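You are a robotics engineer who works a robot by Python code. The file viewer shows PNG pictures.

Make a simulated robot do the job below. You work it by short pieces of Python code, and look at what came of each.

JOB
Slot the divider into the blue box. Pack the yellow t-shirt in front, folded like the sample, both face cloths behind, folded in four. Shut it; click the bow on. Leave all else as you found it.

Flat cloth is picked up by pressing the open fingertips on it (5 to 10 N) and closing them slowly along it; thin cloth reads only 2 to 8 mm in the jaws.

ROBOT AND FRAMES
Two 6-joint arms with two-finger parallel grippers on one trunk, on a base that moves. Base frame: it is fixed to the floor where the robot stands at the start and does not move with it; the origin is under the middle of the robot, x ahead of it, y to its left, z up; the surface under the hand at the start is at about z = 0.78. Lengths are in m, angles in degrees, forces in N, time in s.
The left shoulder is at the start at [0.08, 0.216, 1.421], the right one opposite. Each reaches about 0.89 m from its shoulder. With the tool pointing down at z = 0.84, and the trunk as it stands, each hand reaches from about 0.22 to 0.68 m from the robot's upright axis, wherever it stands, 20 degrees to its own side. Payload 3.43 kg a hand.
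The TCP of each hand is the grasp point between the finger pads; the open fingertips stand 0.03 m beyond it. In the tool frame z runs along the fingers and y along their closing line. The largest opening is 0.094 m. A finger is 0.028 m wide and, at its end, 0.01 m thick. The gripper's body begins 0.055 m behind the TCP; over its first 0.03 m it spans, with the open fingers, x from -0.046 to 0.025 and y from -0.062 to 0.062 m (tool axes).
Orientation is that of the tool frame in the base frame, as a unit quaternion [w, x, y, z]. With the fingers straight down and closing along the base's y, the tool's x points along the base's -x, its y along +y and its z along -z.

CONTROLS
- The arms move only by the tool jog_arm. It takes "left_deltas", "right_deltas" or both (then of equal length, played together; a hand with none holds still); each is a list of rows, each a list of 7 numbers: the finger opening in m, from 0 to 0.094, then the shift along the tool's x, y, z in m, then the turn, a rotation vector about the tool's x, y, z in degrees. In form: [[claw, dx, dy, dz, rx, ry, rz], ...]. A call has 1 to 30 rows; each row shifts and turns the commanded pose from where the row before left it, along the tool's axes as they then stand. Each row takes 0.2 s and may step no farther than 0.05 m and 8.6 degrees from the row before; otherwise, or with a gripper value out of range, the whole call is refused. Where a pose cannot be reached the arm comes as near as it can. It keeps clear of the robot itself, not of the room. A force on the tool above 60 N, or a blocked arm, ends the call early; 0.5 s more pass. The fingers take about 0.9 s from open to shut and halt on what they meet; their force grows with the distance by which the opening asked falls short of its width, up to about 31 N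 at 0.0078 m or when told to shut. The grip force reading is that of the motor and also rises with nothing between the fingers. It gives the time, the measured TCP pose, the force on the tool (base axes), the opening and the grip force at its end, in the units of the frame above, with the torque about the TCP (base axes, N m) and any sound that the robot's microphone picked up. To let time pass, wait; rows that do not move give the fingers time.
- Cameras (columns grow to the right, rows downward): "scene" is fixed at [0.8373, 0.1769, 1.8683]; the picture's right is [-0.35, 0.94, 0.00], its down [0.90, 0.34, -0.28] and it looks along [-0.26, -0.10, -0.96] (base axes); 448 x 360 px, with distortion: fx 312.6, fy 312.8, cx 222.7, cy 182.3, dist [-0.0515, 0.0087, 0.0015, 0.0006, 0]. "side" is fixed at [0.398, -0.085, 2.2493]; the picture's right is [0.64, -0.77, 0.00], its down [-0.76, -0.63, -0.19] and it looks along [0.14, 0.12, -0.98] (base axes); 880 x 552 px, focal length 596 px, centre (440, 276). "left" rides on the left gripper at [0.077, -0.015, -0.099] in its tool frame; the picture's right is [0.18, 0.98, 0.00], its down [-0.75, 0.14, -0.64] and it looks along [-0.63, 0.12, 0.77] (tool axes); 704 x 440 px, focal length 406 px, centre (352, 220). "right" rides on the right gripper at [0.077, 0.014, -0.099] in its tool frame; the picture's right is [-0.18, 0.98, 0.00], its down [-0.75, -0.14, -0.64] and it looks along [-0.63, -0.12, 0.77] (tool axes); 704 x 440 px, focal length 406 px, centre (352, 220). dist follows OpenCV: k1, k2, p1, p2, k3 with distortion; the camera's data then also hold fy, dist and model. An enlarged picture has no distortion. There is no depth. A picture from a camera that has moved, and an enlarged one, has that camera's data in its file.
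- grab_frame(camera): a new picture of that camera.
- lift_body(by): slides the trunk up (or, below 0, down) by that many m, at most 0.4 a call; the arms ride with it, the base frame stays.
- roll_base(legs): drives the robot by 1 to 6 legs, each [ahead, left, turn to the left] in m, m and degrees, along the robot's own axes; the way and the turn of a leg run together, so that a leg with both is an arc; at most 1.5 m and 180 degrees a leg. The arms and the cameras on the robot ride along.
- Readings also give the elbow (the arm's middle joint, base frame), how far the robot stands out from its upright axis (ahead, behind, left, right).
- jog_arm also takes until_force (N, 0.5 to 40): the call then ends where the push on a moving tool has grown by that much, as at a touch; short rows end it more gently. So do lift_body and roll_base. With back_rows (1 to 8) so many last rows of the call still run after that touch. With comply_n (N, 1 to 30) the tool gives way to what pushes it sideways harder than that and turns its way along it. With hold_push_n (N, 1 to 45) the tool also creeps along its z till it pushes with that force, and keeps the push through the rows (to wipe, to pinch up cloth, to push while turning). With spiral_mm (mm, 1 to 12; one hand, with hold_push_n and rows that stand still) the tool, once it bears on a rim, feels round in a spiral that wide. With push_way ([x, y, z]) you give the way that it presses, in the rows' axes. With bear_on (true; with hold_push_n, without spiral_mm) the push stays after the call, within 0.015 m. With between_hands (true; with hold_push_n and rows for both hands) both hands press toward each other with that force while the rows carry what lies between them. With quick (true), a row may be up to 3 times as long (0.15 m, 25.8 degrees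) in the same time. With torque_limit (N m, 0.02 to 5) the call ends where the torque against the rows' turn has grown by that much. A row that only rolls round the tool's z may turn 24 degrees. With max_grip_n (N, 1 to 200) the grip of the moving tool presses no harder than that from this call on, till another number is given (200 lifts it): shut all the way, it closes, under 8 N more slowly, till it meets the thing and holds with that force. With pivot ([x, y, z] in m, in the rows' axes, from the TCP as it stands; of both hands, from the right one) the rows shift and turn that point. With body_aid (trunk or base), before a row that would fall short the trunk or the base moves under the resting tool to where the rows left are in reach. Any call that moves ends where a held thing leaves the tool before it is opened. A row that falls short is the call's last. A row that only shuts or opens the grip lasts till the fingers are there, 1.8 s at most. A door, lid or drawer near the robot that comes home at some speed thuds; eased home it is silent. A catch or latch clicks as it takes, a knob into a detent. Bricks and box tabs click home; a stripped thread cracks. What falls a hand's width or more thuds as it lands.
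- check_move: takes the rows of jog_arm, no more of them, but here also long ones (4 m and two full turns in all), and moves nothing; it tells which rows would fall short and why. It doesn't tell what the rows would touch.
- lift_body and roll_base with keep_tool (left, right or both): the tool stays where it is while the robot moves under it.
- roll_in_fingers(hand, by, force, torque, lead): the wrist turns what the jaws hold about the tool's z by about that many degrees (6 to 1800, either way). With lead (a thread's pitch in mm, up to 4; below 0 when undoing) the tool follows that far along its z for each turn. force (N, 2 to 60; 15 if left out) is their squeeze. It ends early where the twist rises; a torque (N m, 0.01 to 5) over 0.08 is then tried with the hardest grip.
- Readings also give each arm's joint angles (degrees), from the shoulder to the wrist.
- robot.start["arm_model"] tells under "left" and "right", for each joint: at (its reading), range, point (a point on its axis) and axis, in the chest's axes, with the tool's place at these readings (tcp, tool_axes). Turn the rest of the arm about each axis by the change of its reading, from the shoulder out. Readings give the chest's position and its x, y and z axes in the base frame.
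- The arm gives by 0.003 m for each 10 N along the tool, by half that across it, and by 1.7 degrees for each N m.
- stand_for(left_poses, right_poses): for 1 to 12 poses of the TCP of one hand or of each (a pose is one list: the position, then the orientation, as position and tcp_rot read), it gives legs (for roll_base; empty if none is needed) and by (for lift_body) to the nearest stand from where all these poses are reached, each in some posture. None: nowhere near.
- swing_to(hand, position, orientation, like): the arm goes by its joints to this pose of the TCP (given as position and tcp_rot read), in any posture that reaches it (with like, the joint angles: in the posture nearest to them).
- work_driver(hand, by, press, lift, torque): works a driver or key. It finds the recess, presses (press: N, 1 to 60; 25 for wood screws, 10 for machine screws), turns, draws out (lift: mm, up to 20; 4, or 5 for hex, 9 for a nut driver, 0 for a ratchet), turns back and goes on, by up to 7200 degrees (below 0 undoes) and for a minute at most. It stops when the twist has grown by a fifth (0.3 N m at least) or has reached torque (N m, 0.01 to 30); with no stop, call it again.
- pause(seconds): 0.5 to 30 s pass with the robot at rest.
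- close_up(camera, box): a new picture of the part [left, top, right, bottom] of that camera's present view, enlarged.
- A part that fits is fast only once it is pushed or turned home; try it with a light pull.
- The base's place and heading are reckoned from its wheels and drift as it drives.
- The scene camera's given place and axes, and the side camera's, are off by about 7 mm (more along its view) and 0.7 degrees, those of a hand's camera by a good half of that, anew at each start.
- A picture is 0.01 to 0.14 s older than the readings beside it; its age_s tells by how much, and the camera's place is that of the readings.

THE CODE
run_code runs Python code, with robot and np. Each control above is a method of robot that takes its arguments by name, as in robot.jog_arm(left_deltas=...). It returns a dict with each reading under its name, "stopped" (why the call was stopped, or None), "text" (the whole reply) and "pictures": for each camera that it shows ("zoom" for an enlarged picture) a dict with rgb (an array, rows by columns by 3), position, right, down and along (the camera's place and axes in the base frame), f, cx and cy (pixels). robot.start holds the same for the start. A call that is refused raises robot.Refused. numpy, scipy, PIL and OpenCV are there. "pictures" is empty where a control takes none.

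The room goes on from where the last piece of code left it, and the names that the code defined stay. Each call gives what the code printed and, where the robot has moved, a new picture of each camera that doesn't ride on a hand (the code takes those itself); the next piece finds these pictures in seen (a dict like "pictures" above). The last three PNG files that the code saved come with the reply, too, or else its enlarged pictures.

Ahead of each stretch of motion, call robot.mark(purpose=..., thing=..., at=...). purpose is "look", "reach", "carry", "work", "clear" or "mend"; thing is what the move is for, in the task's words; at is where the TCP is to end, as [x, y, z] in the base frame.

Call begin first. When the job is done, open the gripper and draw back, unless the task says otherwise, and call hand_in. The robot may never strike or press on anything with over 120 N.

Request:
begin()

```text
The code runs in /workdir/runs/start0.
time: 0.0
left_position: [0.4111, 0.4387, 0.9264]
left_tcp_rot: [0.0, 0.001, 1.0, 0.0]
left_contact_force: [0.0, 0.0, 0.0]
left_torque: [0.0, 0.0, 0.0]
left_finger_gap: 0.094
left_gripper_force: 0.1
left_joint angles: [34.0, 7.8, 0.0, 100.5, 0.0, -108.3, -34.1]
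left_elbow: [0.151, 0.264, 1.067]
right_position: [0.5489, -0.3482, 0.9541]
right_tcp_rot: [0.0, 0.0, 1.0, 0.001]
right_contact_force: [0.0, 0.0, 0.0]
right_torque: [0.0, 0.0, 0.0]
right_finger_gap: 0.094
right_gripper_force: 0.1
right_joint angles: [15.8, 22.5, 0.0, 84.7, 0.1, -107.3, -15.8]
right_elbow: [0.246, -0.263, 1.101]
trunk travel left (down, up): [-0.753, 0.087]
robot x, y, heading: [0.0001, 0.0028, -0.1]
stands out: [0.6, 0.33, 0.5, 0.41]
chest position: [0.0003, 0.0, 1.421]
chest axes: [[1.0, 0.0, -0.0002], [0.0, 1.0, 0.0], [0.0002, 0.0, 1.0]]
at 0 s; pictures: scene, side
```

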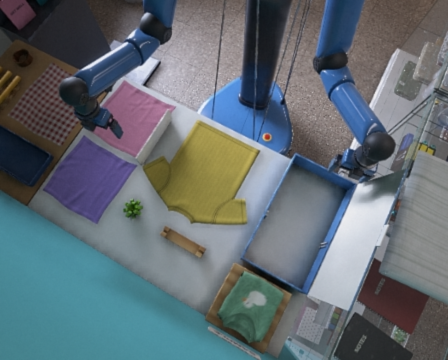

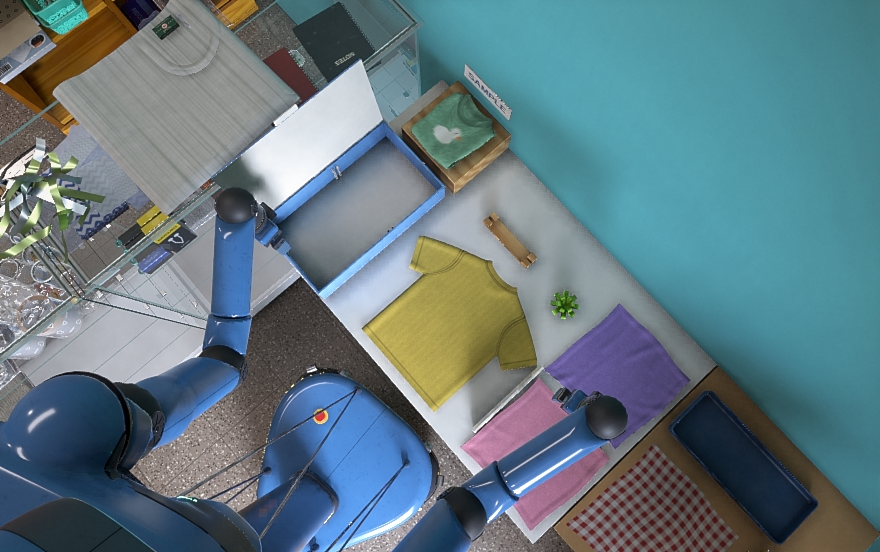

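```python
import numpy as np
from PIL import Image
print(robot.start.keys())
print(robot.start['arm_model'])
for k,p in robot.start['pictures'].items():
    print(k,{a:(b if a!='rgb' else b.shape) for a,b in p.items()})
def zoom(cam,box,name):
    r=robot.close_up(camera=cam,box=box)
    p=r['pictures']['zoom']
    Image.fromarray(p['rgb']).save(name)
    print({a:(b if a!='rgb' else b.shape) for a,b in p.items()})
    return p
z1=zoom('side',[250,50,530,310],'z1.png')
z2=zoom('side',[350,200,610,440],'z2.png')
z3=zoom('side',[440,280,740,552],'z3.png')
```

```text
dict_keys(['stopped', 'text', 'time', 'left_position', 'left_tcp_rot', 'left_contact_force', 'left_torque', 'left_finger_gap', 'left_gripper_force', 'left_joint angles', 'left_elbow', 'right_position', 'right_tcp_rot', 'right_contact_force', 'right_torque', 'right_finger_gap', 'right_gripper_force', 'right_joint angles', 'right_elbow', 'trunk travel left (down, up)', 'robot x, y, heading', 'stands out', 'chest position', 'chest axes', 'pictures', 'arm_model'])
{'left': {'at': [33.99, 7.79, 0.0, 100.51, 0.01, -108.28, -34.05], 'range': [[-107.0, 107.0], [-66.0, 124.0], [0.0, 0.0], [2.0, 147.0], [-164.0, 164.0], [-115.0, 115.0], [-172.0, 172.0]], 'point': [[0.0797, 0.2156, 0.1021], [0.0797, 0.2156, 0.0002], [0.0919, 0.2238, -0.1075], [0.1509, 0.2636, -0.3538], [0.2405, 0.324, -0.357], [0.4105, 0.4386, -0.2892], [0.4105, 0.4386, -0.3592]], 'axis': [[-0.0002, 0.0, 1.0], [0.559, -0.8291, 0.0001], [0.0, 0.0, 0.0], [0.559, -0.8291, 0.0001], [-0.7871, -0.5308, -0.3141], [0.559, -0.8292, 0.0003], [-0.0006, -0.0001, 1.0]], 'slides': [False, False, False, False, False, False, False], 'tcp': [0.4106, 0.4386, -0.4942], 'tool_axes': [[-1.0, 0.0011, -0.0006], [0.0011, 1.0, 0.0001], [0.0006, 0.0001, -1.0]]}, 'right': {'at':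 [15.82, 22.53, 0.0, 84.73, 0.07, -107.31, -15.83], 'range': [[-107.0, 107.0], [-66.0, 124.0], [0.0, 0.0], [2.0, 147.0], [-164.0, 164.0], [-115.0, 115.0], [-172.0, 172.0]], 'point': [[0.0797, -0.2157, 0.1021], [0.0797, -0.2156, 0.0002], [0.1198, -0.227, -0.1002], [0.2462, -0.2628, -0.3203], [0.3502, -0.2923, -0.3255], [0.5486, -0.3485, -0.2614], [0.5485, -0.3484, -0.3314]], 'axis': [[0.0002, 0.0, -1.0], [-0.2727, -0.9621, -0.0001], [0.0, 0.0, 0.0], [-0.2727, -0.9621, -0.0001], [0.9187, -0.2604, 0.2969], [-0.2723, -0.9622, -0.0013], [-0.0003, 0.0014, -1.0]], 'slides': [False, False, False, False, False, False, False], 'tcp': [0.5485, -0.3482, -0.4664], 'tool_axes': [[-1.0, -0.0004, 0.0003], [-0.0004, 1.0, 0.0014], [-0.0003, 0.0014, -1.0]]}}
scene {'position': array([0.8373, 0.1769, 1.8683]), 'right': array([-0.3518,  0.9361,  0.    ]), 'down': array([ 0.8991,  0.3379, -0.2785]), 'along': array([-0.2607, -0.098 , -0.9605]), 'f': 312.6, 'cx': 222.7, 'cy': 182.3, 'fy': 312.8, 'dist': array([-0.0515,  0.0087,  0.0015,  0.0006,  0.    ]), 'model': 'radial', 'age_s': 0.021, 'rgb': (360, 448, 3)}
right {'position': array([ 0.4719, -0.3339,  1.053 ]), 'right': array([1.831e-01, 9.831e-01, 4.000e-04]), 'down': array([ 0.7538, -0.1406,  0.6419]), 'along': array([ 0.6311, -0.1171, -0.7668]), 'f': 406.0, 'cx': 352.0, 'cy': 220.0, 'age_s': 0.048, 'rgb': (440, 704, 3)}
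left {'position': array([0.3342, 0.4242, 1.0263]), 'right': array([-0.1836,  0.983 , -0.0012]), 'down': array([0.7532, 0.1415, 0.6425]), 'along': array([ 0.6318,  0.117 , -0.7663]), 'f': 406.0, 'cx': 352.0, 'cy': 220.0, 'age_s': 0.027, 'rgb': (440, 704, 3)}
side {'position': array([ 0.398 , -0.085 ,  2.2493]), 'right': array([ 0.6373, -0.7706,  0.    ]), 'down': array([-0.7569, -0.626 , -0.1877]), 'along': array([ 0.1446,  0.1196, -0.9822]), 'f': 596.5, 'cx': 440.0, 'cy': 276.0, 'age_s': 0.042, 'rgb': (552, 880, 3)}
{'position': array([ 0.398 , -0.085 ,  2.2493]), 'right': array([ 0.6373, -0.7706,  0.    ]), 'down': array([-0.7569, -0.626 , -0.1877]), 'along': array([ 0.1446,  0.1196, -0.9822]), 'f': 1266.4, 'cx': 546.2, 'cy': 479.8, 'age_s': 0.042, 'rgb': (552, 880, 3)}
{'position': array([ 0.398 , -0.085 ,  2.2493]), 'right': array([ 0.6373, -0.7706,  0.    ]), 'down': array([-0.7569, -0.626 , -0.1877]), 'along': array([ 0.1446,  0.1196, -0.9822]), 'f': 1371.9, 'cx': 348.0, 'cy': 174.8, 'age_s': 0.042, 'rgb': (552, 880, 3)}
{'position': array([ 0.398 , -0.085 ,  2.2493]), 'right': array([ 0.6373, -0.7706,  0.    ]), 'down': array([-0.7569, -0.626 , -0.1877]), 'along': array([ 0.1446,  0.1196, -0.9822]), 'f': 1210.5, 'cx': 135.6, 'cy': -8.1, 'age_s': 0.042, 'rgb': (552, 880, 3)}
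at 0 s; pictures: z1.png, z2.png, z3.png
```

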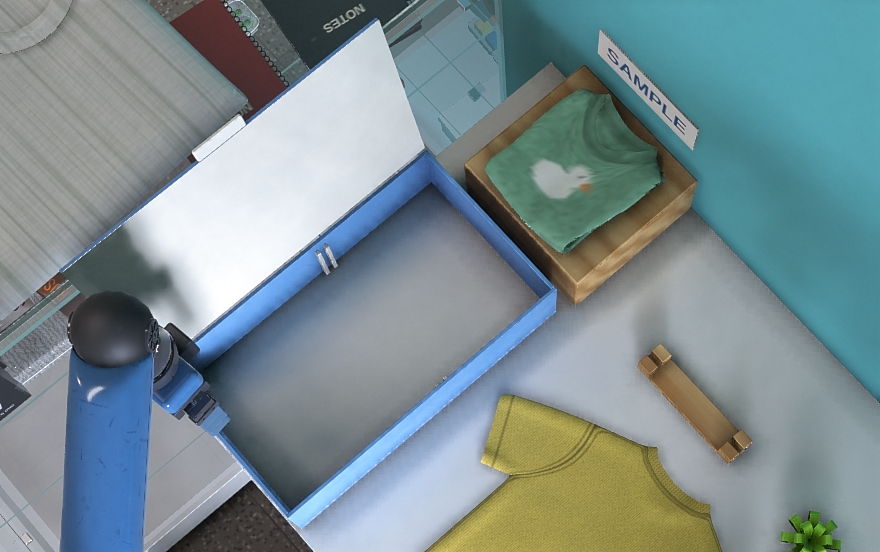

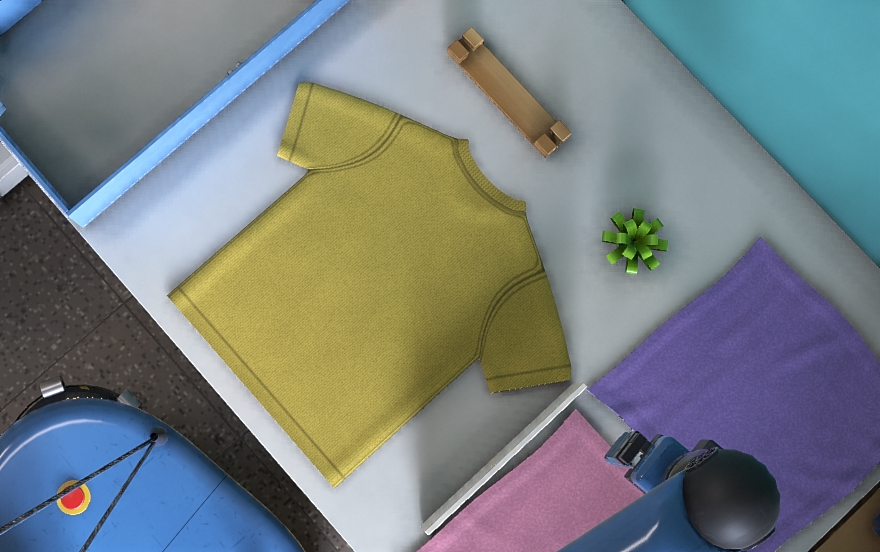

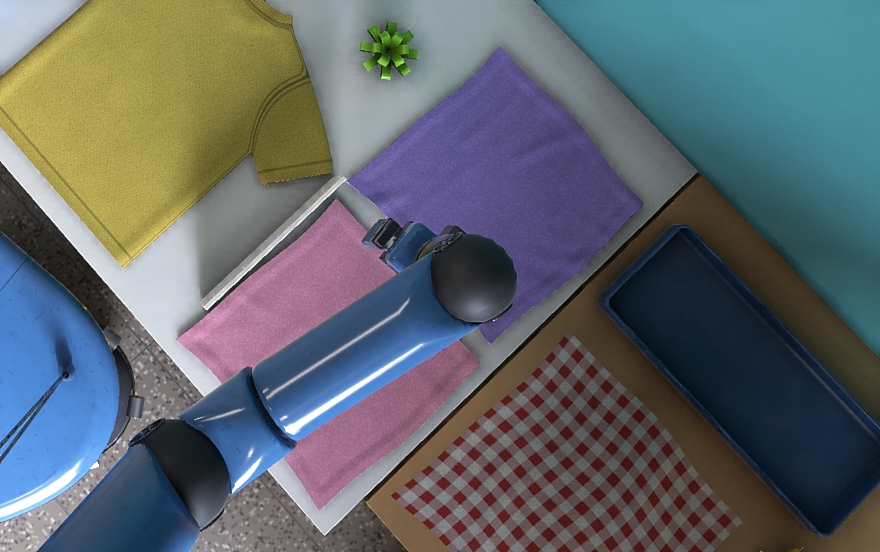

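```python
def grab(cam,name=None):
    r=robot.grab_frame(camera=cam)
    p=r['pictures'][cam]
    if name: Image.fromarray(p['rgb']).save(name)
    return p
pl=grab('left','l.png'); pr=grab('right','r.png')
z4=zoom('scene',[60,60,240,240],'z4.png')
```

```text
{'position': array([0.8373, 0.1769, 1.8683]), 'right': array([-0.3518,  0.9361,  0.    ]), 'down': array([ 0.8991,  0.3379, -0.2785]), 'along': array([-0.2607, -0.098 , -0.9605]), 'f': 609.7, 'cx': 369.4, 'cy': 244.4, 'age_s': 0.021, 'rgb': (358, 448, 3)}
at 0 s; pictures: l.png, r.png, z4.png
```

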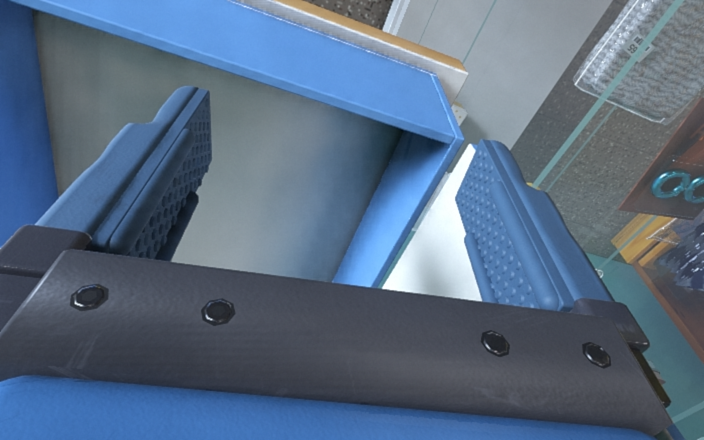

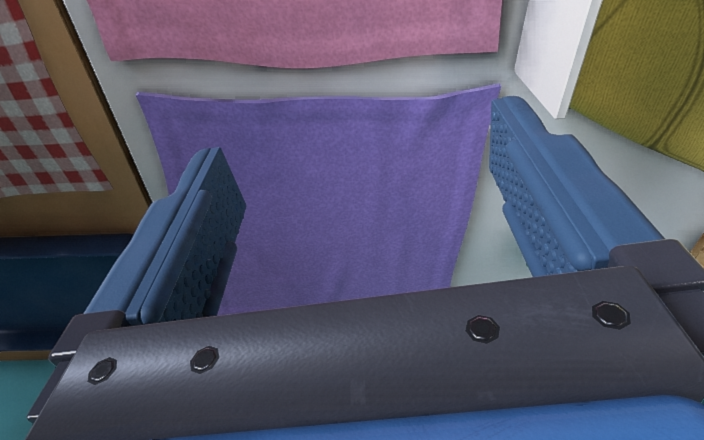

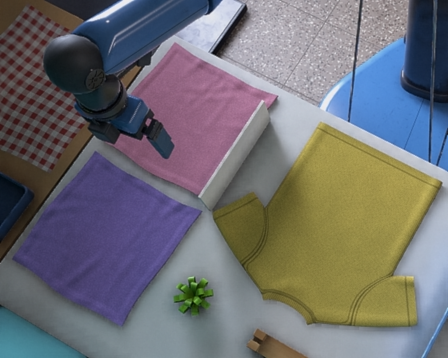

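```python
z5=zoom('side',[460,350,580,445],'z5.png')
z6=zoom('side',[470,200,610,330],'z6.png')
z7=zoom('side',[310,140,430,250],'z7.png')
```

```text
{'position': array([ 0.398 , -0.085 ,  2.2493]), 'right': array([ 0.6373, -0.7706,  0.    ]), 'down': array([-0.7569, -0.626 , -0.1877]), 'along': array([ 0.1446,  0.1196, -0.9822]), 'f': 3465.9, 'cx': -24.8, 'cy': -430.0, 'age_s': 0.042, 'rgb': (552, 880, 3)}
{'position': array([ 0.398 , -0.085 ,  2.2493]), 'right': array([ 0.6373, -0.7706,  0.    ]), 'down': array([-0.7569, -0.626 , -0.1877]), 'along': array([ 0.1446,  0.1196, -0.9822]), 'f': 2532.8, 'cx': 15.4, 'cy': 322.7, 'age_s': 0.042, 'rgb': (552, 880, 3)}
{'position': array([ 0.398 , -0.085 ,  2.2493]), 'right': array([ 0.6373, -0.7706,  0.    ]), 'down': array([-0.7569, -0.626 , -0.1877]), 'along': array([ 0.1446,  0.1196, -0.9822]), 'f': 2993.3, 'cx': 791.3, 'cy': 682.5, 'age_s': 0.042, 'rgb': (552, 880, 3)}
at 0 s; pictures: z5.png, z6.png, z7.png
```

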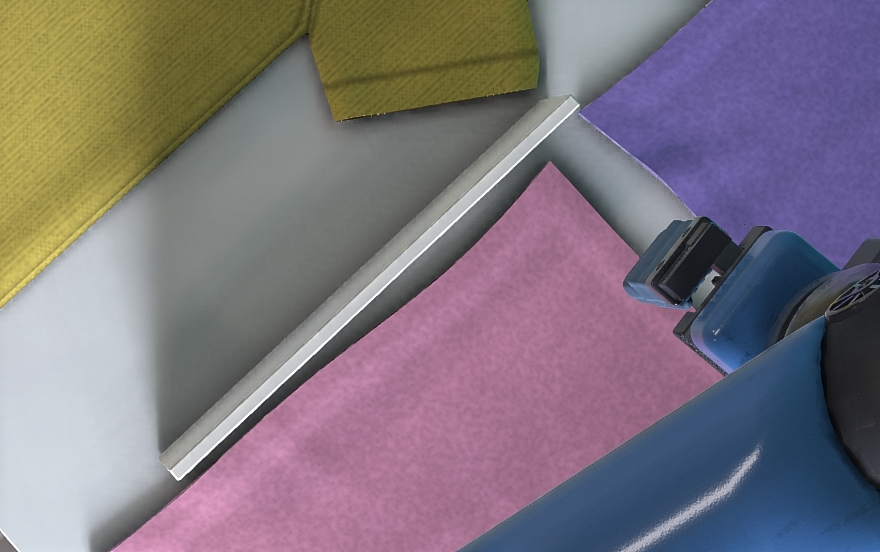

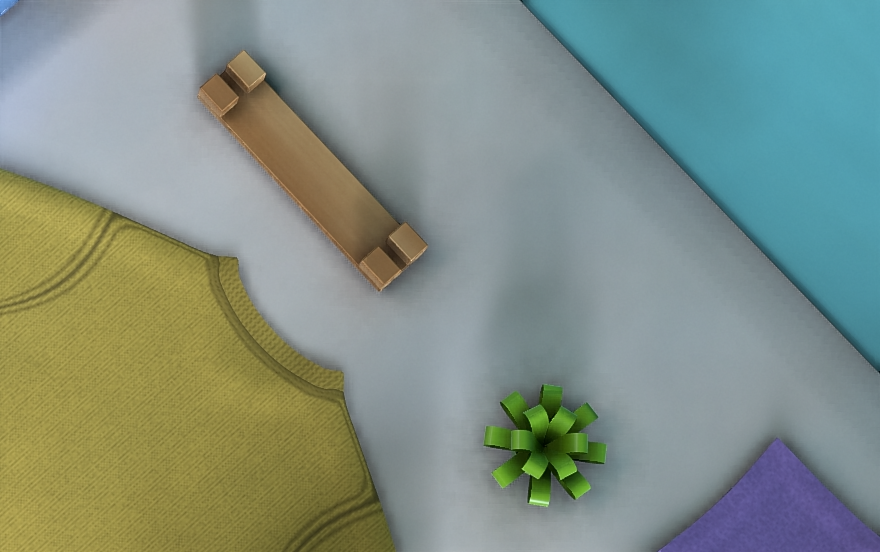

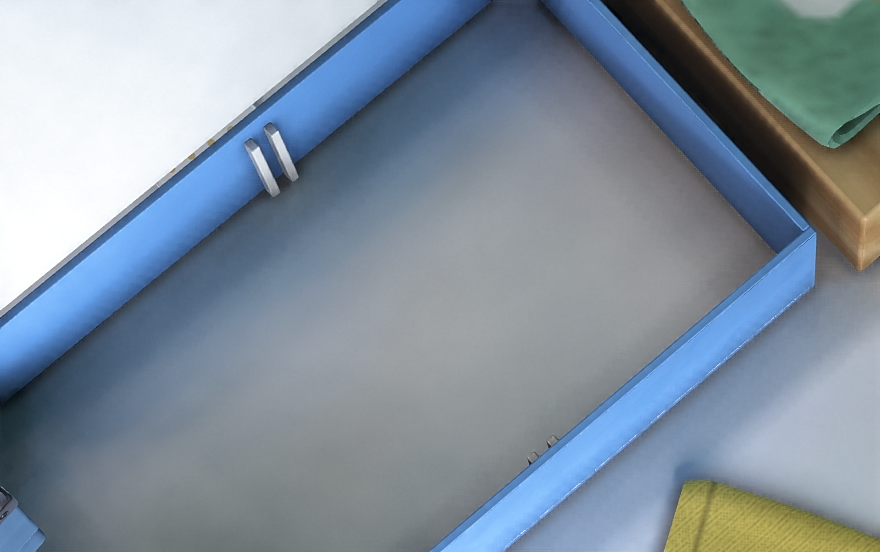

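```python
import cv2
def ray(p,u,v):
    fy=p.get('fy',p['f'])
    x=(u-p['cx'])/p['f']; y=(v-p['cy'])/fy
    if 'dist' in p and p['dist'] is not None:
        K=np.array([[p['f'],0,p['cx']],[0,fy,p['cy']],[0,0,1]])
        x,y=cv2.undistortPoints(np.array([[[u,v]]],float),K,np.array(p['dist'],float))[0,0]
    d=np.array(p['along'])+x*np.array(p['right'])+y*np.array(p['down'])
    return np.array(p['position']),d/np.linalg.norm(d)
def onz(p,u,v,z=0.78):
    o,d=ray(p,u,v); return o+d*(z-o[2])/d[2]
def tri(*obs):
    A=np.zeros((3,3));b=np.zeros(3);rs=[]
    for p,u,v in obs:
        o,d=ray(p,u,v);M=np.eye(3)-np.outer(d,d);A+=M;b+=M@o;rs.append((o,d))
    X=np.linalg.solve(A,b)
    return X,[np.linalg.norm(np.cross(X-o,d)) for o,d in rs]
def proj(p,X):
    X=np.asarray(X,float)-np.array(p['position'])
    x=X@np.array(p['right']);y=X@np.array(p['down']);z=X@np.array(p['along'])
    x=x/z;y=y/z
    if 'dist' in p and p['dist'] is not None:
        k1,k2,p1,p2,k3=p['dist'];r2=x*x+y*y;c=1+k1*r2+k2*r2*r2+k3*r2**3
        x,y=x*c+2*p1*x*y+p2*(r2+2*x*x),y*c+p1*(r2+2*y*y)+2*p2*x*y
    return np.stack([p['cx']+p['f']*x,p['cy']+p.get('fy',p['f'])*y],-1)
def top(p,x0,x1,y0,y1,z=0.78,s=1000,name=None,grid=0.05):
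    # image: up=+x, left=+y
    xs=np.arange(x1,x0,-1/s);ys=np.arange(y1,y0,-1/s)
    XX,YY=np.meshgrid(xs,ys,indexing='ij')
    uv=proj(p,np.stack([XX,YY,np.full_like(XX,z)],-1)).astype(np.float32)
    im=cv2.remap(p['rgb'],uv[...,0],uv[...,1],cv2.INTER_CUBIC)
    im=np.ascontiguousarray(im)
    if grid:
        ov=im.copy()
        for x in np.arange(np.ceil(x0/grid)*grid,x1,grid):
            r=int(round((x1-x)*s));cv2.line(ov,(0,r),(im.shape[1],r),(255,255,255),1)
        for y in np.arange(np.ceil(y0/grid)*grid,y1,grid):
            c=int(round((y1-y)*s));cv2.line(ov,(c,0),(c,im.shape[0]),(255,255,255),1)
        im=cv2.addWeighted(ov,0.3,im,0.7,0)
        for x in np.arange(np.ceil(x0/grid)*grid,x1,grid):
            r=int(round((x1-x)*s));cv2.putText(im,'%.2f'%x,(2,r-2),0,0.38,(255,0,0),1)
        for y in np.arange(np.ceil(y0/grid)*grid,y1,grid):
            c=int(round((y1-y)*s));cv2.putText(im,'%.2f'%y,(c-14,10),0,0.36,(255,0,0),1)
    if name: Image.fromarray(im).save(name)
    return im
S0=grab('side');C0=grab('scene')
top(S0,0.2,0.95,-0.7,0.75,s=900,name='t1.png')
top(C0,0.2,0.95,-0.7,0.75,s=900,name='t2.png');
```

```text
at 0 s; pictures: t1.png, t2.png
```

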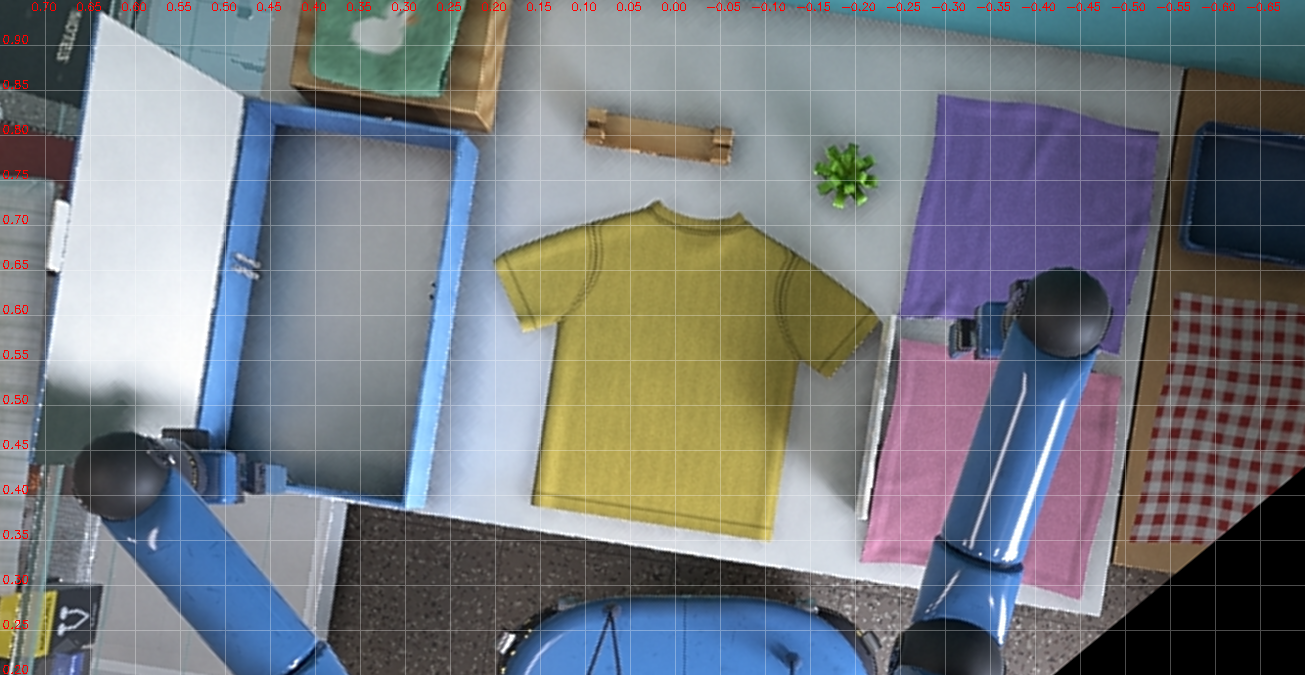

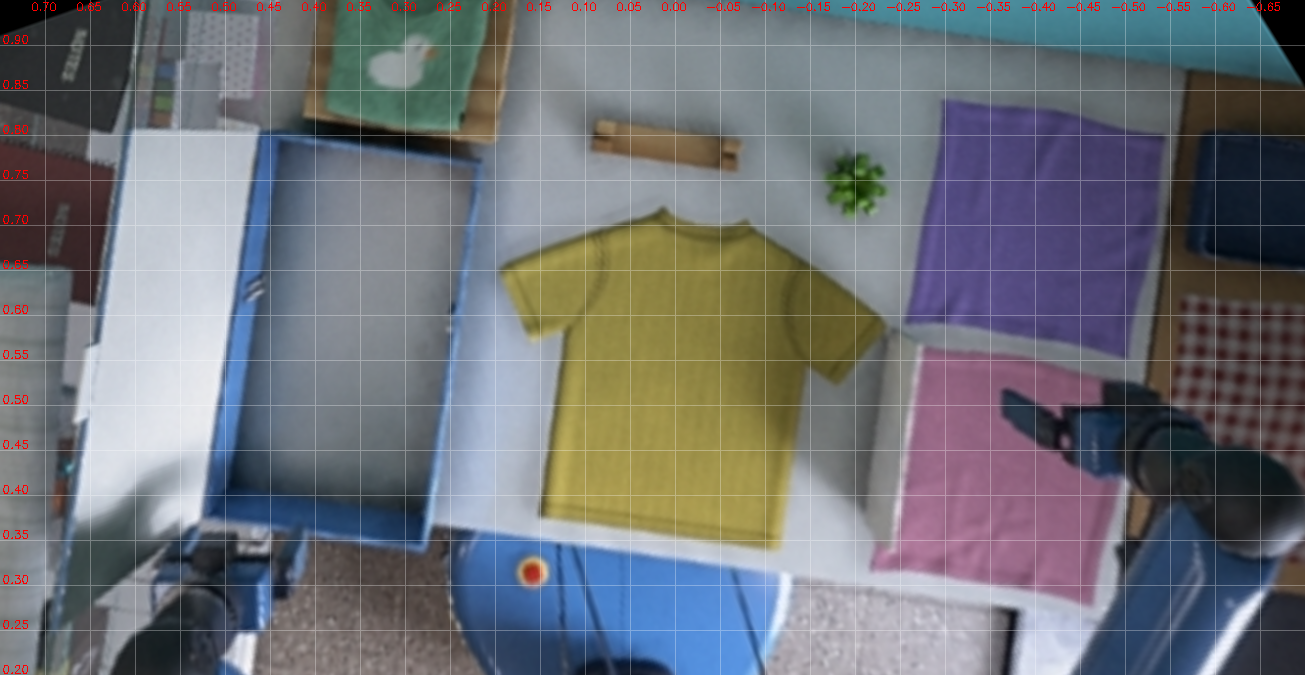

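```python
za=zoom('side',[395,75,525,195],'za.png')
zb=zoom('scene',[195,255,305,355],'zb.png')
zc=zoom('side',[400,225,550,380],'zc.png')
```

```text
{'position': array([ 0.398 , -0.085 ,  2.2493]), 'right': array([ 0.6373, -0.7706,  0.    ]), 'down': array([-0.7569, -0.626 , -0.1877]), 'along': array([ 0.1446,  0.1196, -0.9822]), 'f': 2743.8, 'cx': 348.0, 'cy': 924.6, 'age_s': 0.042, 'rgb': (552, 880, 3)}
{'position': array([0.8373, 0.1769, 1.8683]), 'right': array([-0.3518,  0.9361,  0.    ]), 'down': array([ 0.8991,  0.3379, -0.2785]), 'along': array([-0.2607, -0.098 , -0.9605]), 'f': 1092.2, 'cx': 127.1, 'cy': -254.3, 'age_s': 0.021, 'rgb': (358, 448, 3)}
{'position': array([ 0.398 , -0.085 ,  2.2493]), 'right': array([ 0.6373, -0.7706,  0.    ]), 'down': array([-0.7569, -0.626 , -0.1877]), 'along': array([ 0.1446,  0.1196, -0.9822]), 'f': 2124.2, 'cx': 315.4, 'cy': 181.6, 'age_s': 0.042, 'rgb': (552, 880, 3)}
at 0 s; pictures: za.png, zb.png, zc.png
```

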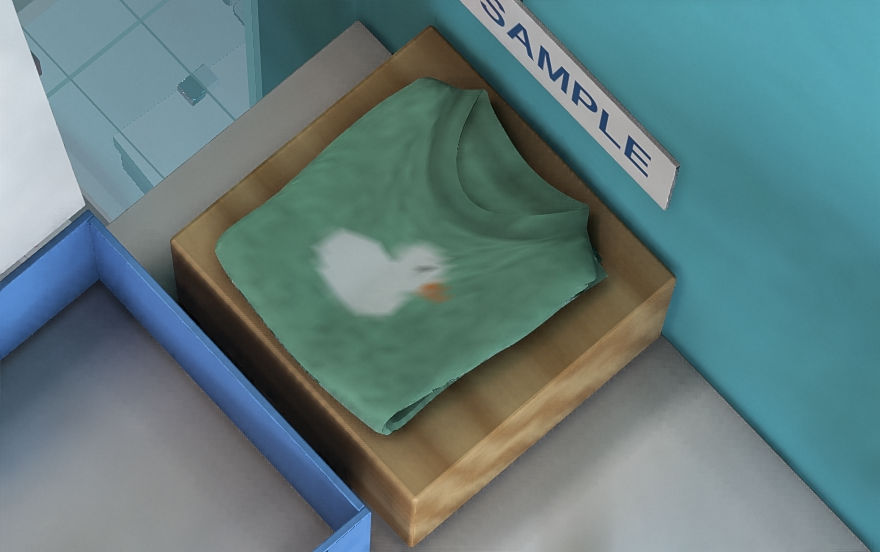

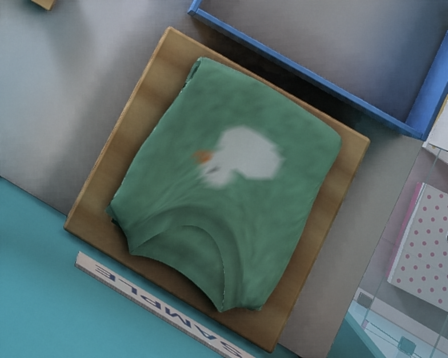

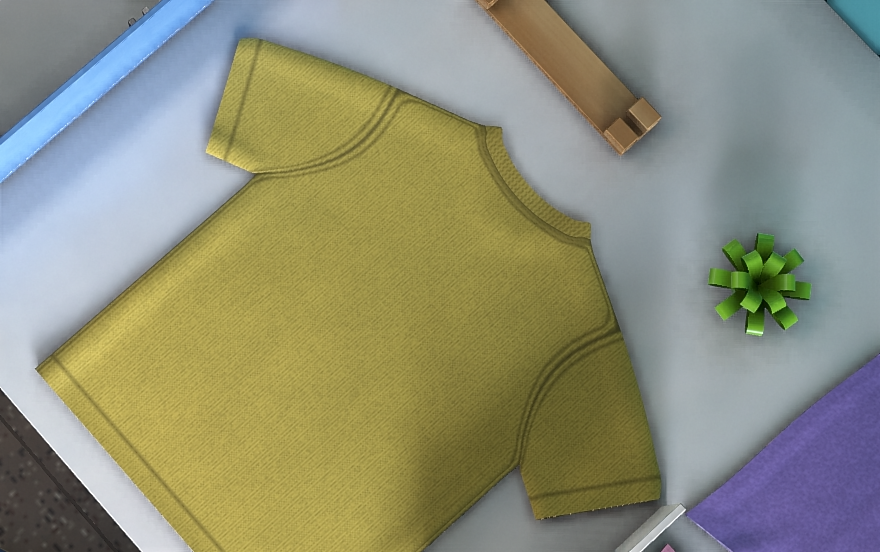

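```python
def zoom(cam,box,name=None,up=1):
    r=robot.close_up(camera=cam,box=[int(round(b)) for b in box])
    p=dict(r['pictures']['zoom'])
    if up!=1:
        p['rgb']=cv2.resize(p['rgb'],None,fx=up,fy=up,interpolation=cv2.INTER_CUBIC)
        p['f']*=up;p['cx']=(p['cx']+0.5)*up-0.5;p['cy']=(p['cy']+0.5)*up-0.5
    if name: Image.fromarray(p['rgb']).save(name)
    return p
c1=zoom('scene',[120,95,195,175],'c1.png',2)
c2=zoom('scene',[235,145,375,300],'c2.png',2)
c3=zoom('scene',[300,160,420,320],'c3.png',2)
```

```text
at 0 s; pictures: c1.png, c2.png, c3.png
```

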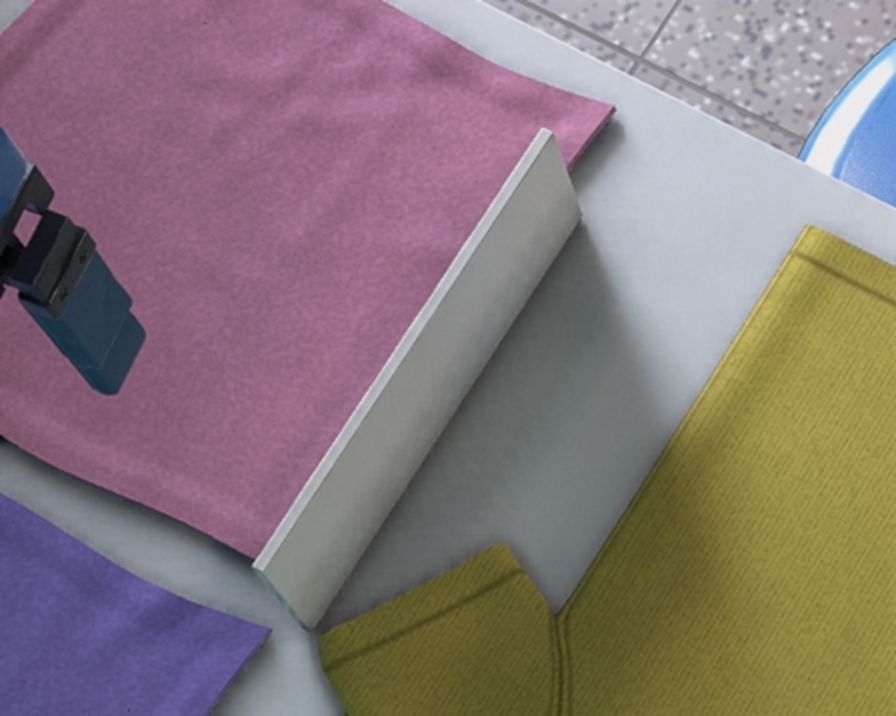

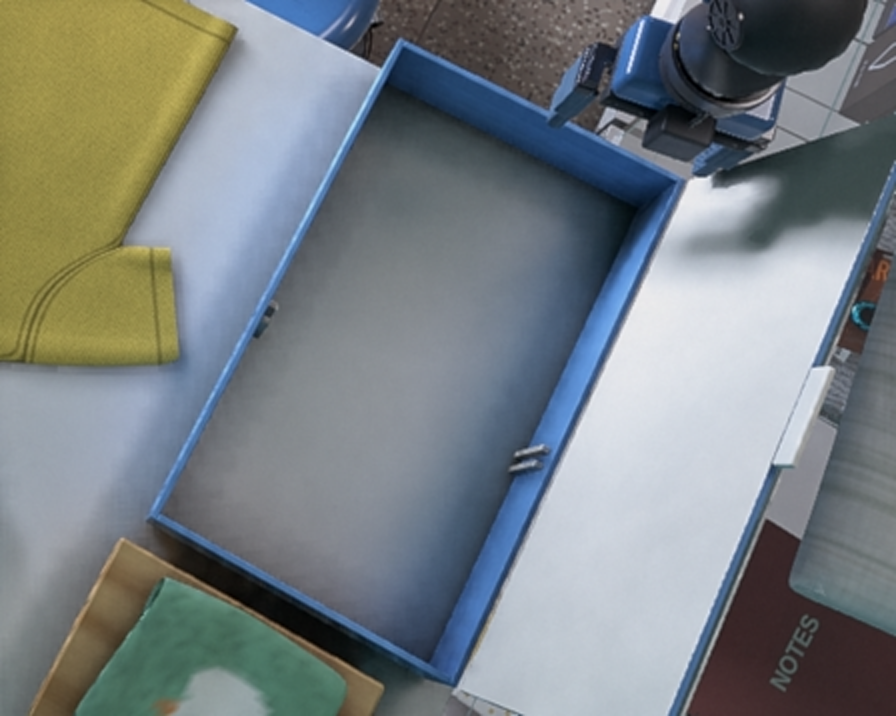

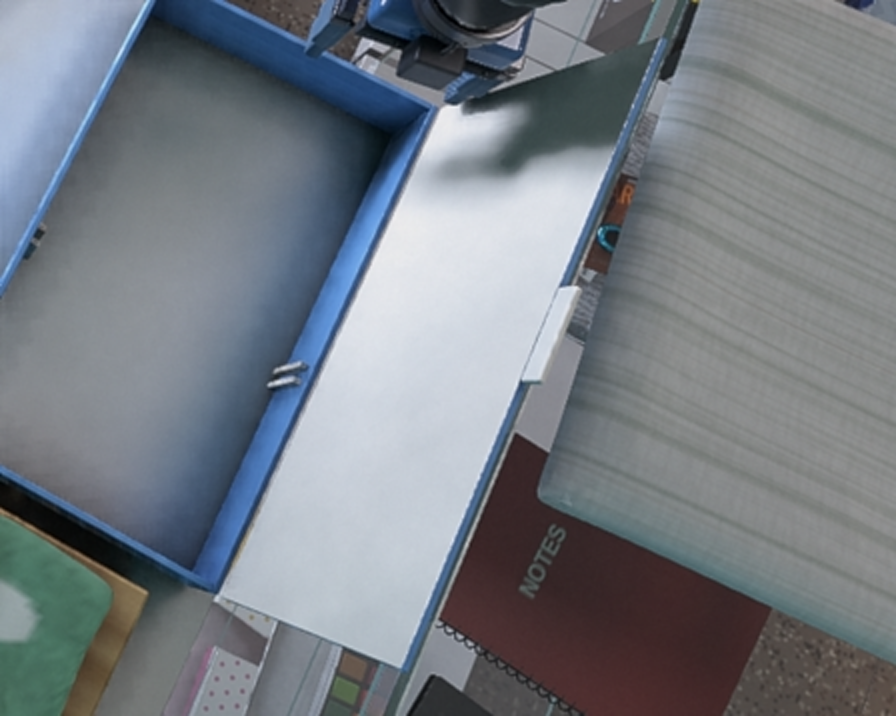

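```python
np.set_printoptions(precision=4,suppress=True,linewidth=150)
def T(n,*o):
    X,e=tri(*o);print(n,X,np.round(e,4));return X
T('div top nearL',(z5,171,470),(c1,552,132));T('div top nearR',(z5,178,480),(c1,542,128))
T('div top farL',(z5,571,95),(c1,263,571));T('div top farR',(z5,579,106),(c1,253,566))
T('div bot nearL',(z5,160,458),(c1,581,215));T('div bot farL',(z5,541,99),(c1,313,631))
T('box nearR',(z1,289,517),(c2,400,39));T('box farR',(z1,556,289),(c2,148,519));T('box farL',(z1,427,150),(c2,455,684))
T('box nearL',(pl,463,139),(c2,683,181))
T('lid far',(z1,378,19),(c3,403,668));T('lid near',(z1,62,272),(c3,657,38))
T('tab far',(z1,240,115),(c3,541,382));T('tab near',(z1,192,152),(c3,580,288))
T('sample blk nearR',(za,415,496),(zb,168,27));T('blk nearL',(za,171,241),(zb,369,138));T('blk farR',(za,676,277),(zb,65,228));T('blk farL',(za,432,26),(zb,272,352))
T('s nearR',(za,385,432),(zb,200,57));T('s nearL',(za,216,250),(zb,340,137));T('s farL',(za,420,78),(zb,260,308));T('s farR',(za,605,277),(zb,107,212))
T('collar L',(za,486,91),(zb,222,310));T('collar R',(za,588,206),(zb,131,256))
h1=zoom('right',[440,0,680,150],'h1.png');h2=zoom('left',[330,30,570,180],'h2.png')
```

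```text
div top nearL [ 0.3772 -0.2017  0.8673] [0.001 0.001]
div top nearR [ 0.3761 -0.2065  0.8659] [0.0012 0.0012]
div top farL [ 0.5895 -0.2329  0.8638] [0.0003 0.0003]
div top farR [ 0.5884 -0.2383  0.8617] [0.0004 0.0004]
div bot nearL [ 0.3769 -0.2012  0.7965] [0.0009 0.0009]
div bot farL [ 0.5894 -0.2312  0.7948] [0.0002 0.0002]
box nearR [0.3883 0.2704 0.8866] [0.0002 0.0002]
box farR [0.7773 0.2133 0.8777] [0.0008 0.0008]
box farL [0.8068 0.4314 0.8943] [0.0008 0.0008]
box nearL [0.4129 0.4941 0.8638] [0.0047 0.0047]
lid far [0.8155 0.4753 1.1114] [0.0003 0.0003]
lid near [0.4282 0.5324 1.1105] [0.0012 0.0012]
tab far [0.6509 0.5049 1.1237] [0.0001 0.0001]
tab near [0.5936 0.5141 1.1237] [0.0002 0.0002]
sample blk nearR [0.797  0.1998 0.8834] [0.0001 0.0001]
blk nearL [0.8231 0.3896 0.8869] [0.0009 0.0009]
blk farR [0.9817 0.1733 0.8758] [0.0021 0.0021]
blk farL [1.0073 0.3631 0.8855] [0.0024 0.0024]
s nearR [0.8115 0.2332 0.8911] [0.001 0.001]
s nearL [0.8311 0.3643 0.8974] [0.0008 0.0008]
s farL [0.9785 0.3451 0.8905] [0. 0.]
s farR [0.9573 0.2021 0.877 ] [0.0018 0.0018]
collar L [0.9908 0.3133 0.8978] [0.0027 0.0027]
collar R [0.9809 0.2328 0.8828] [0.0015 0.0015]
at 0 s; pictures: h1.png, h2.png
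```

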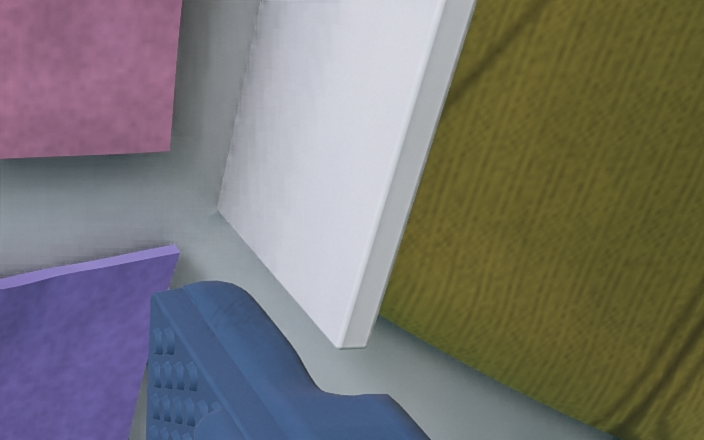

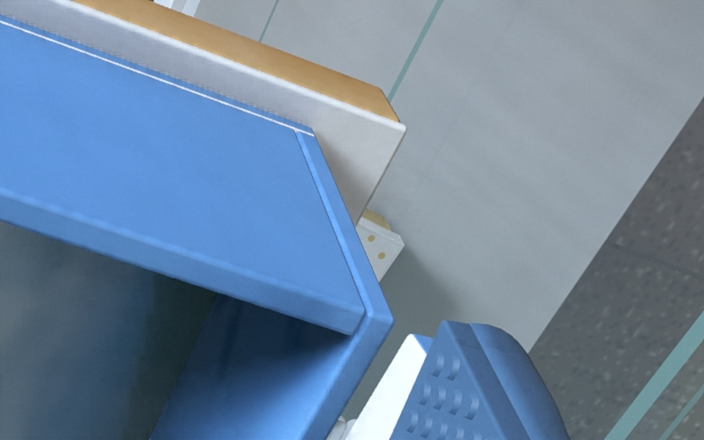

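```python
s1=zoom('side',[560,395,720,495],'s1.png')
c4=zoom('scene',[40,85,160,225],'c4.png',2)
h3=zoom('right',[70,20,310,200],'h3.png')
```

```text
at 0 s; pictures: s1.png, c4.png, h3.png
```

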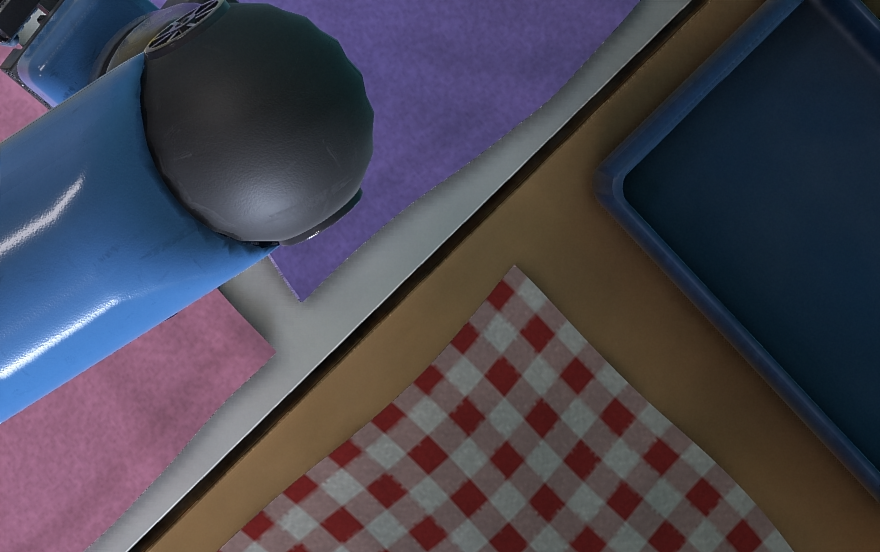

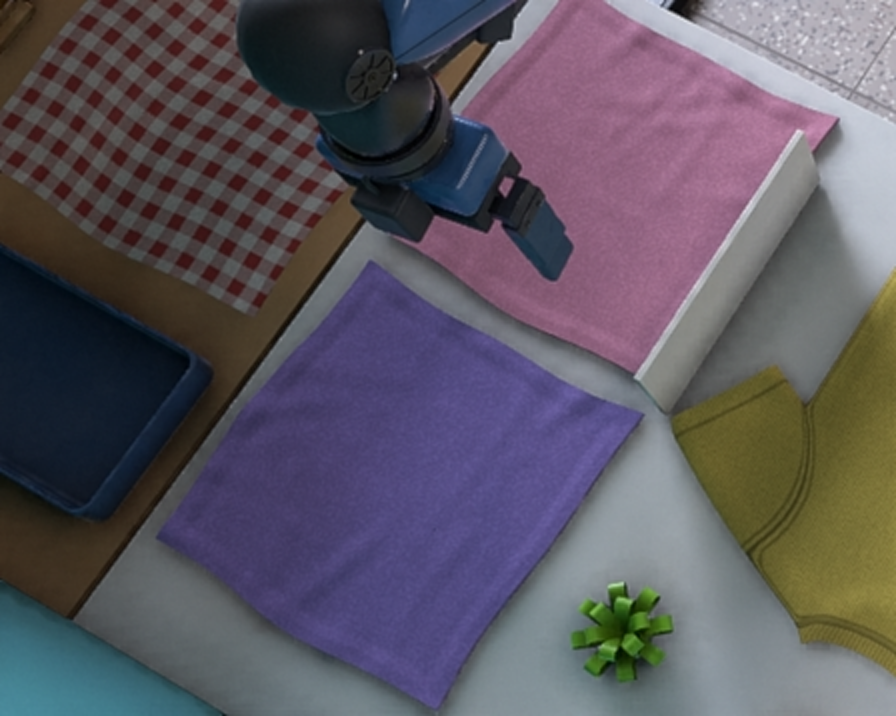

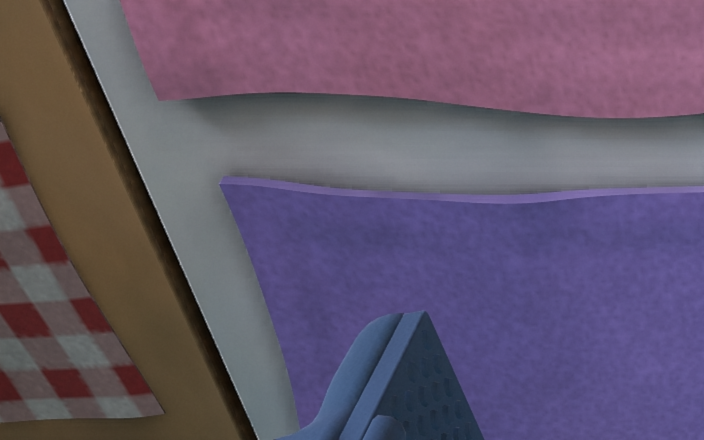

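```python
s2=zoom('side',[225,190,385,305],'s2.png')
c5=zoom('scene',[285,135,375,207],'c5.png',2)
h4=zoom('left',[100,60,340,230],'h4.png')
```

```text
at 0 s; pictures: s2.png, c5.png, h4.png
```

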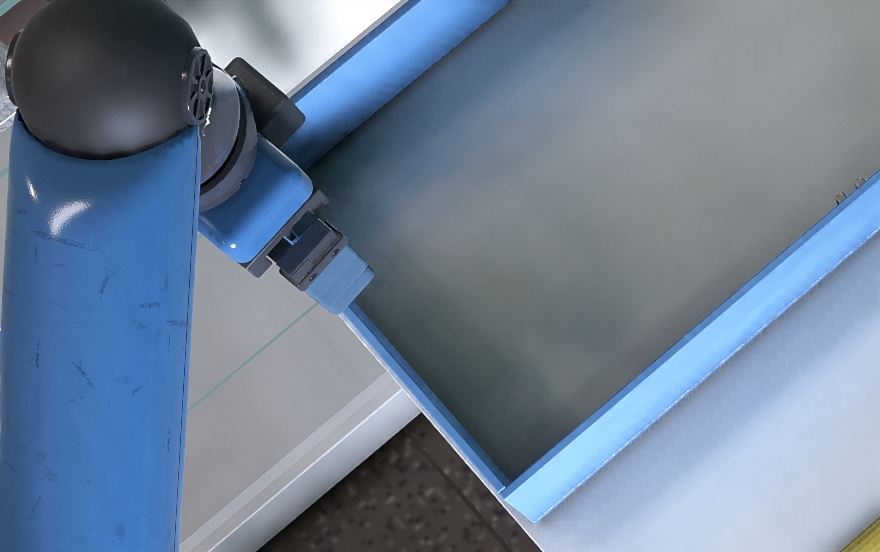

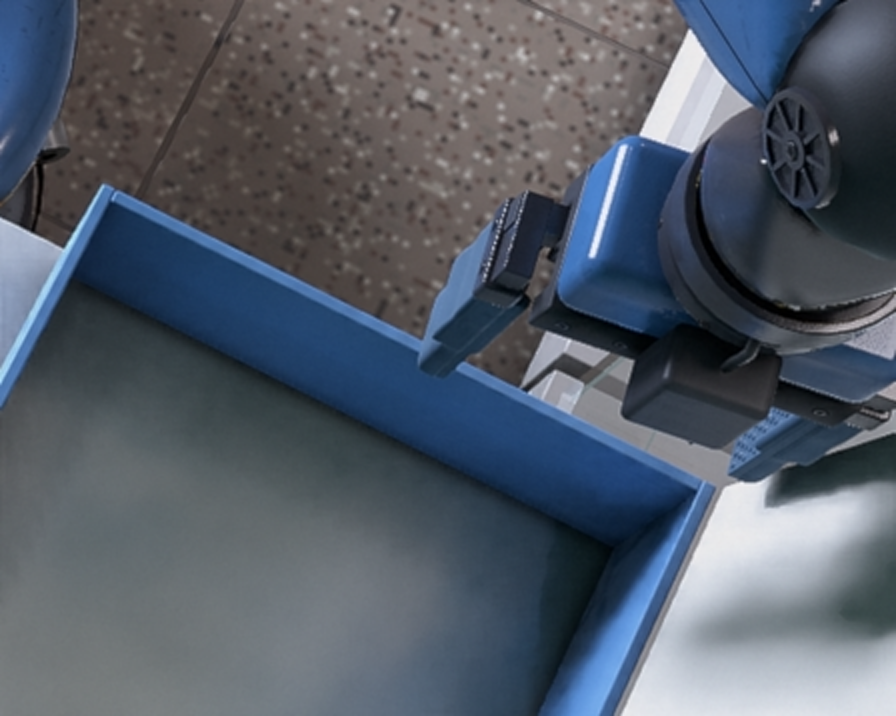

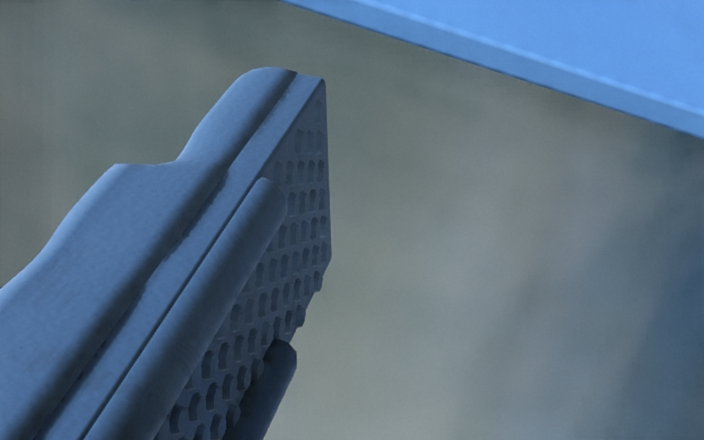

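```python
from scipy.spatial.transform import Rotation as Rot
from scipy.optimize import least_squares
def qR(q): return Rot.from_quat([q[1],q[2],q[3],q[0]]).as_matrix()
def Rq(R): x,y,z,w=Rot.from_matrix(R).as_quat(); return [w,x,y,z]
st=robot.start
def tool(r,h): return np.array(r[h+'_position'],float),qR(r[h+'_tcp_rot'])
PL,RL=tool(st,'left');PR,RR=tool(st,'right')
for n,p,P,R in (('h4',h4,PL,RL),('h2',h2,PL,RL),('h3',h3,PR,RR),('h1',h1,PR,RR),('c5',c5,PL,RL),('s2',s2,PL,RL),('c1',c1,PR,RR),('z5',z5,PR,RR)):
    print(n,[ (sx,sy,np.round(proj(p,P+R@np.array([sx*0.014,sy*0.047,0.03]))).tolist()) for sx in (1,-1) for sy in (1,-1)])
```

```text
h4 [(1, 1, [1045.0, 218.0]), (1, -1, [358.0, 98.0]), (-1, 1, [974.0, 374.0]), (-1, -1, [361.0, 279.0])]
h2 [(1, 1, [463.0, 335.0]), (1, -1, [-316.0, 199.0]), (-1, 1, [383.0, 512.0]), (-1, -1, [-313.0, 404.0])]
h3 [(1, 1, [1070.0, 196.0]), (1, -1, [417.0, 307.0]), (-1, 1, [1066.0, 367.0]), (-1, -1, [483.0, 455.0])]
h1 [(1, 1, [128.0, 293.0]), (1, -1, [-656.0, 427.0]), (-1, 1, [123.0, 499.0]), (-1, -1, [-576.0, 605.0])]
c5 [(1, 1, [721.0, 410.0]), (1, -1, [448.0, 316.0]), (-1, 1, [701.0, 485.0]), (-1, -1, [426.0, 390.0])]
s2 [(1, 1, [186.0, 202.0]), (1, -1, [328.0, 322.0]), (-1, 1, [225.0, 160.0]), (-1, -1, [367.0, 279.0])]
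c1 [(1, 1, [117.0, 325.0]), (1, -1, [-109.0, 245.0]), (-1, 1, [84.0, 390.0]), (-1, -1, [-143.0, 308.0])]
z5 [(1, 1, [654.0, 320.0]), (1, -1, [856.0, 486.0]), (-1, 1, [700.0, 261.0]), (-1, -1, [901.0, 426.0])]
at 0 s; pictures: none, as the robot has not moved
```

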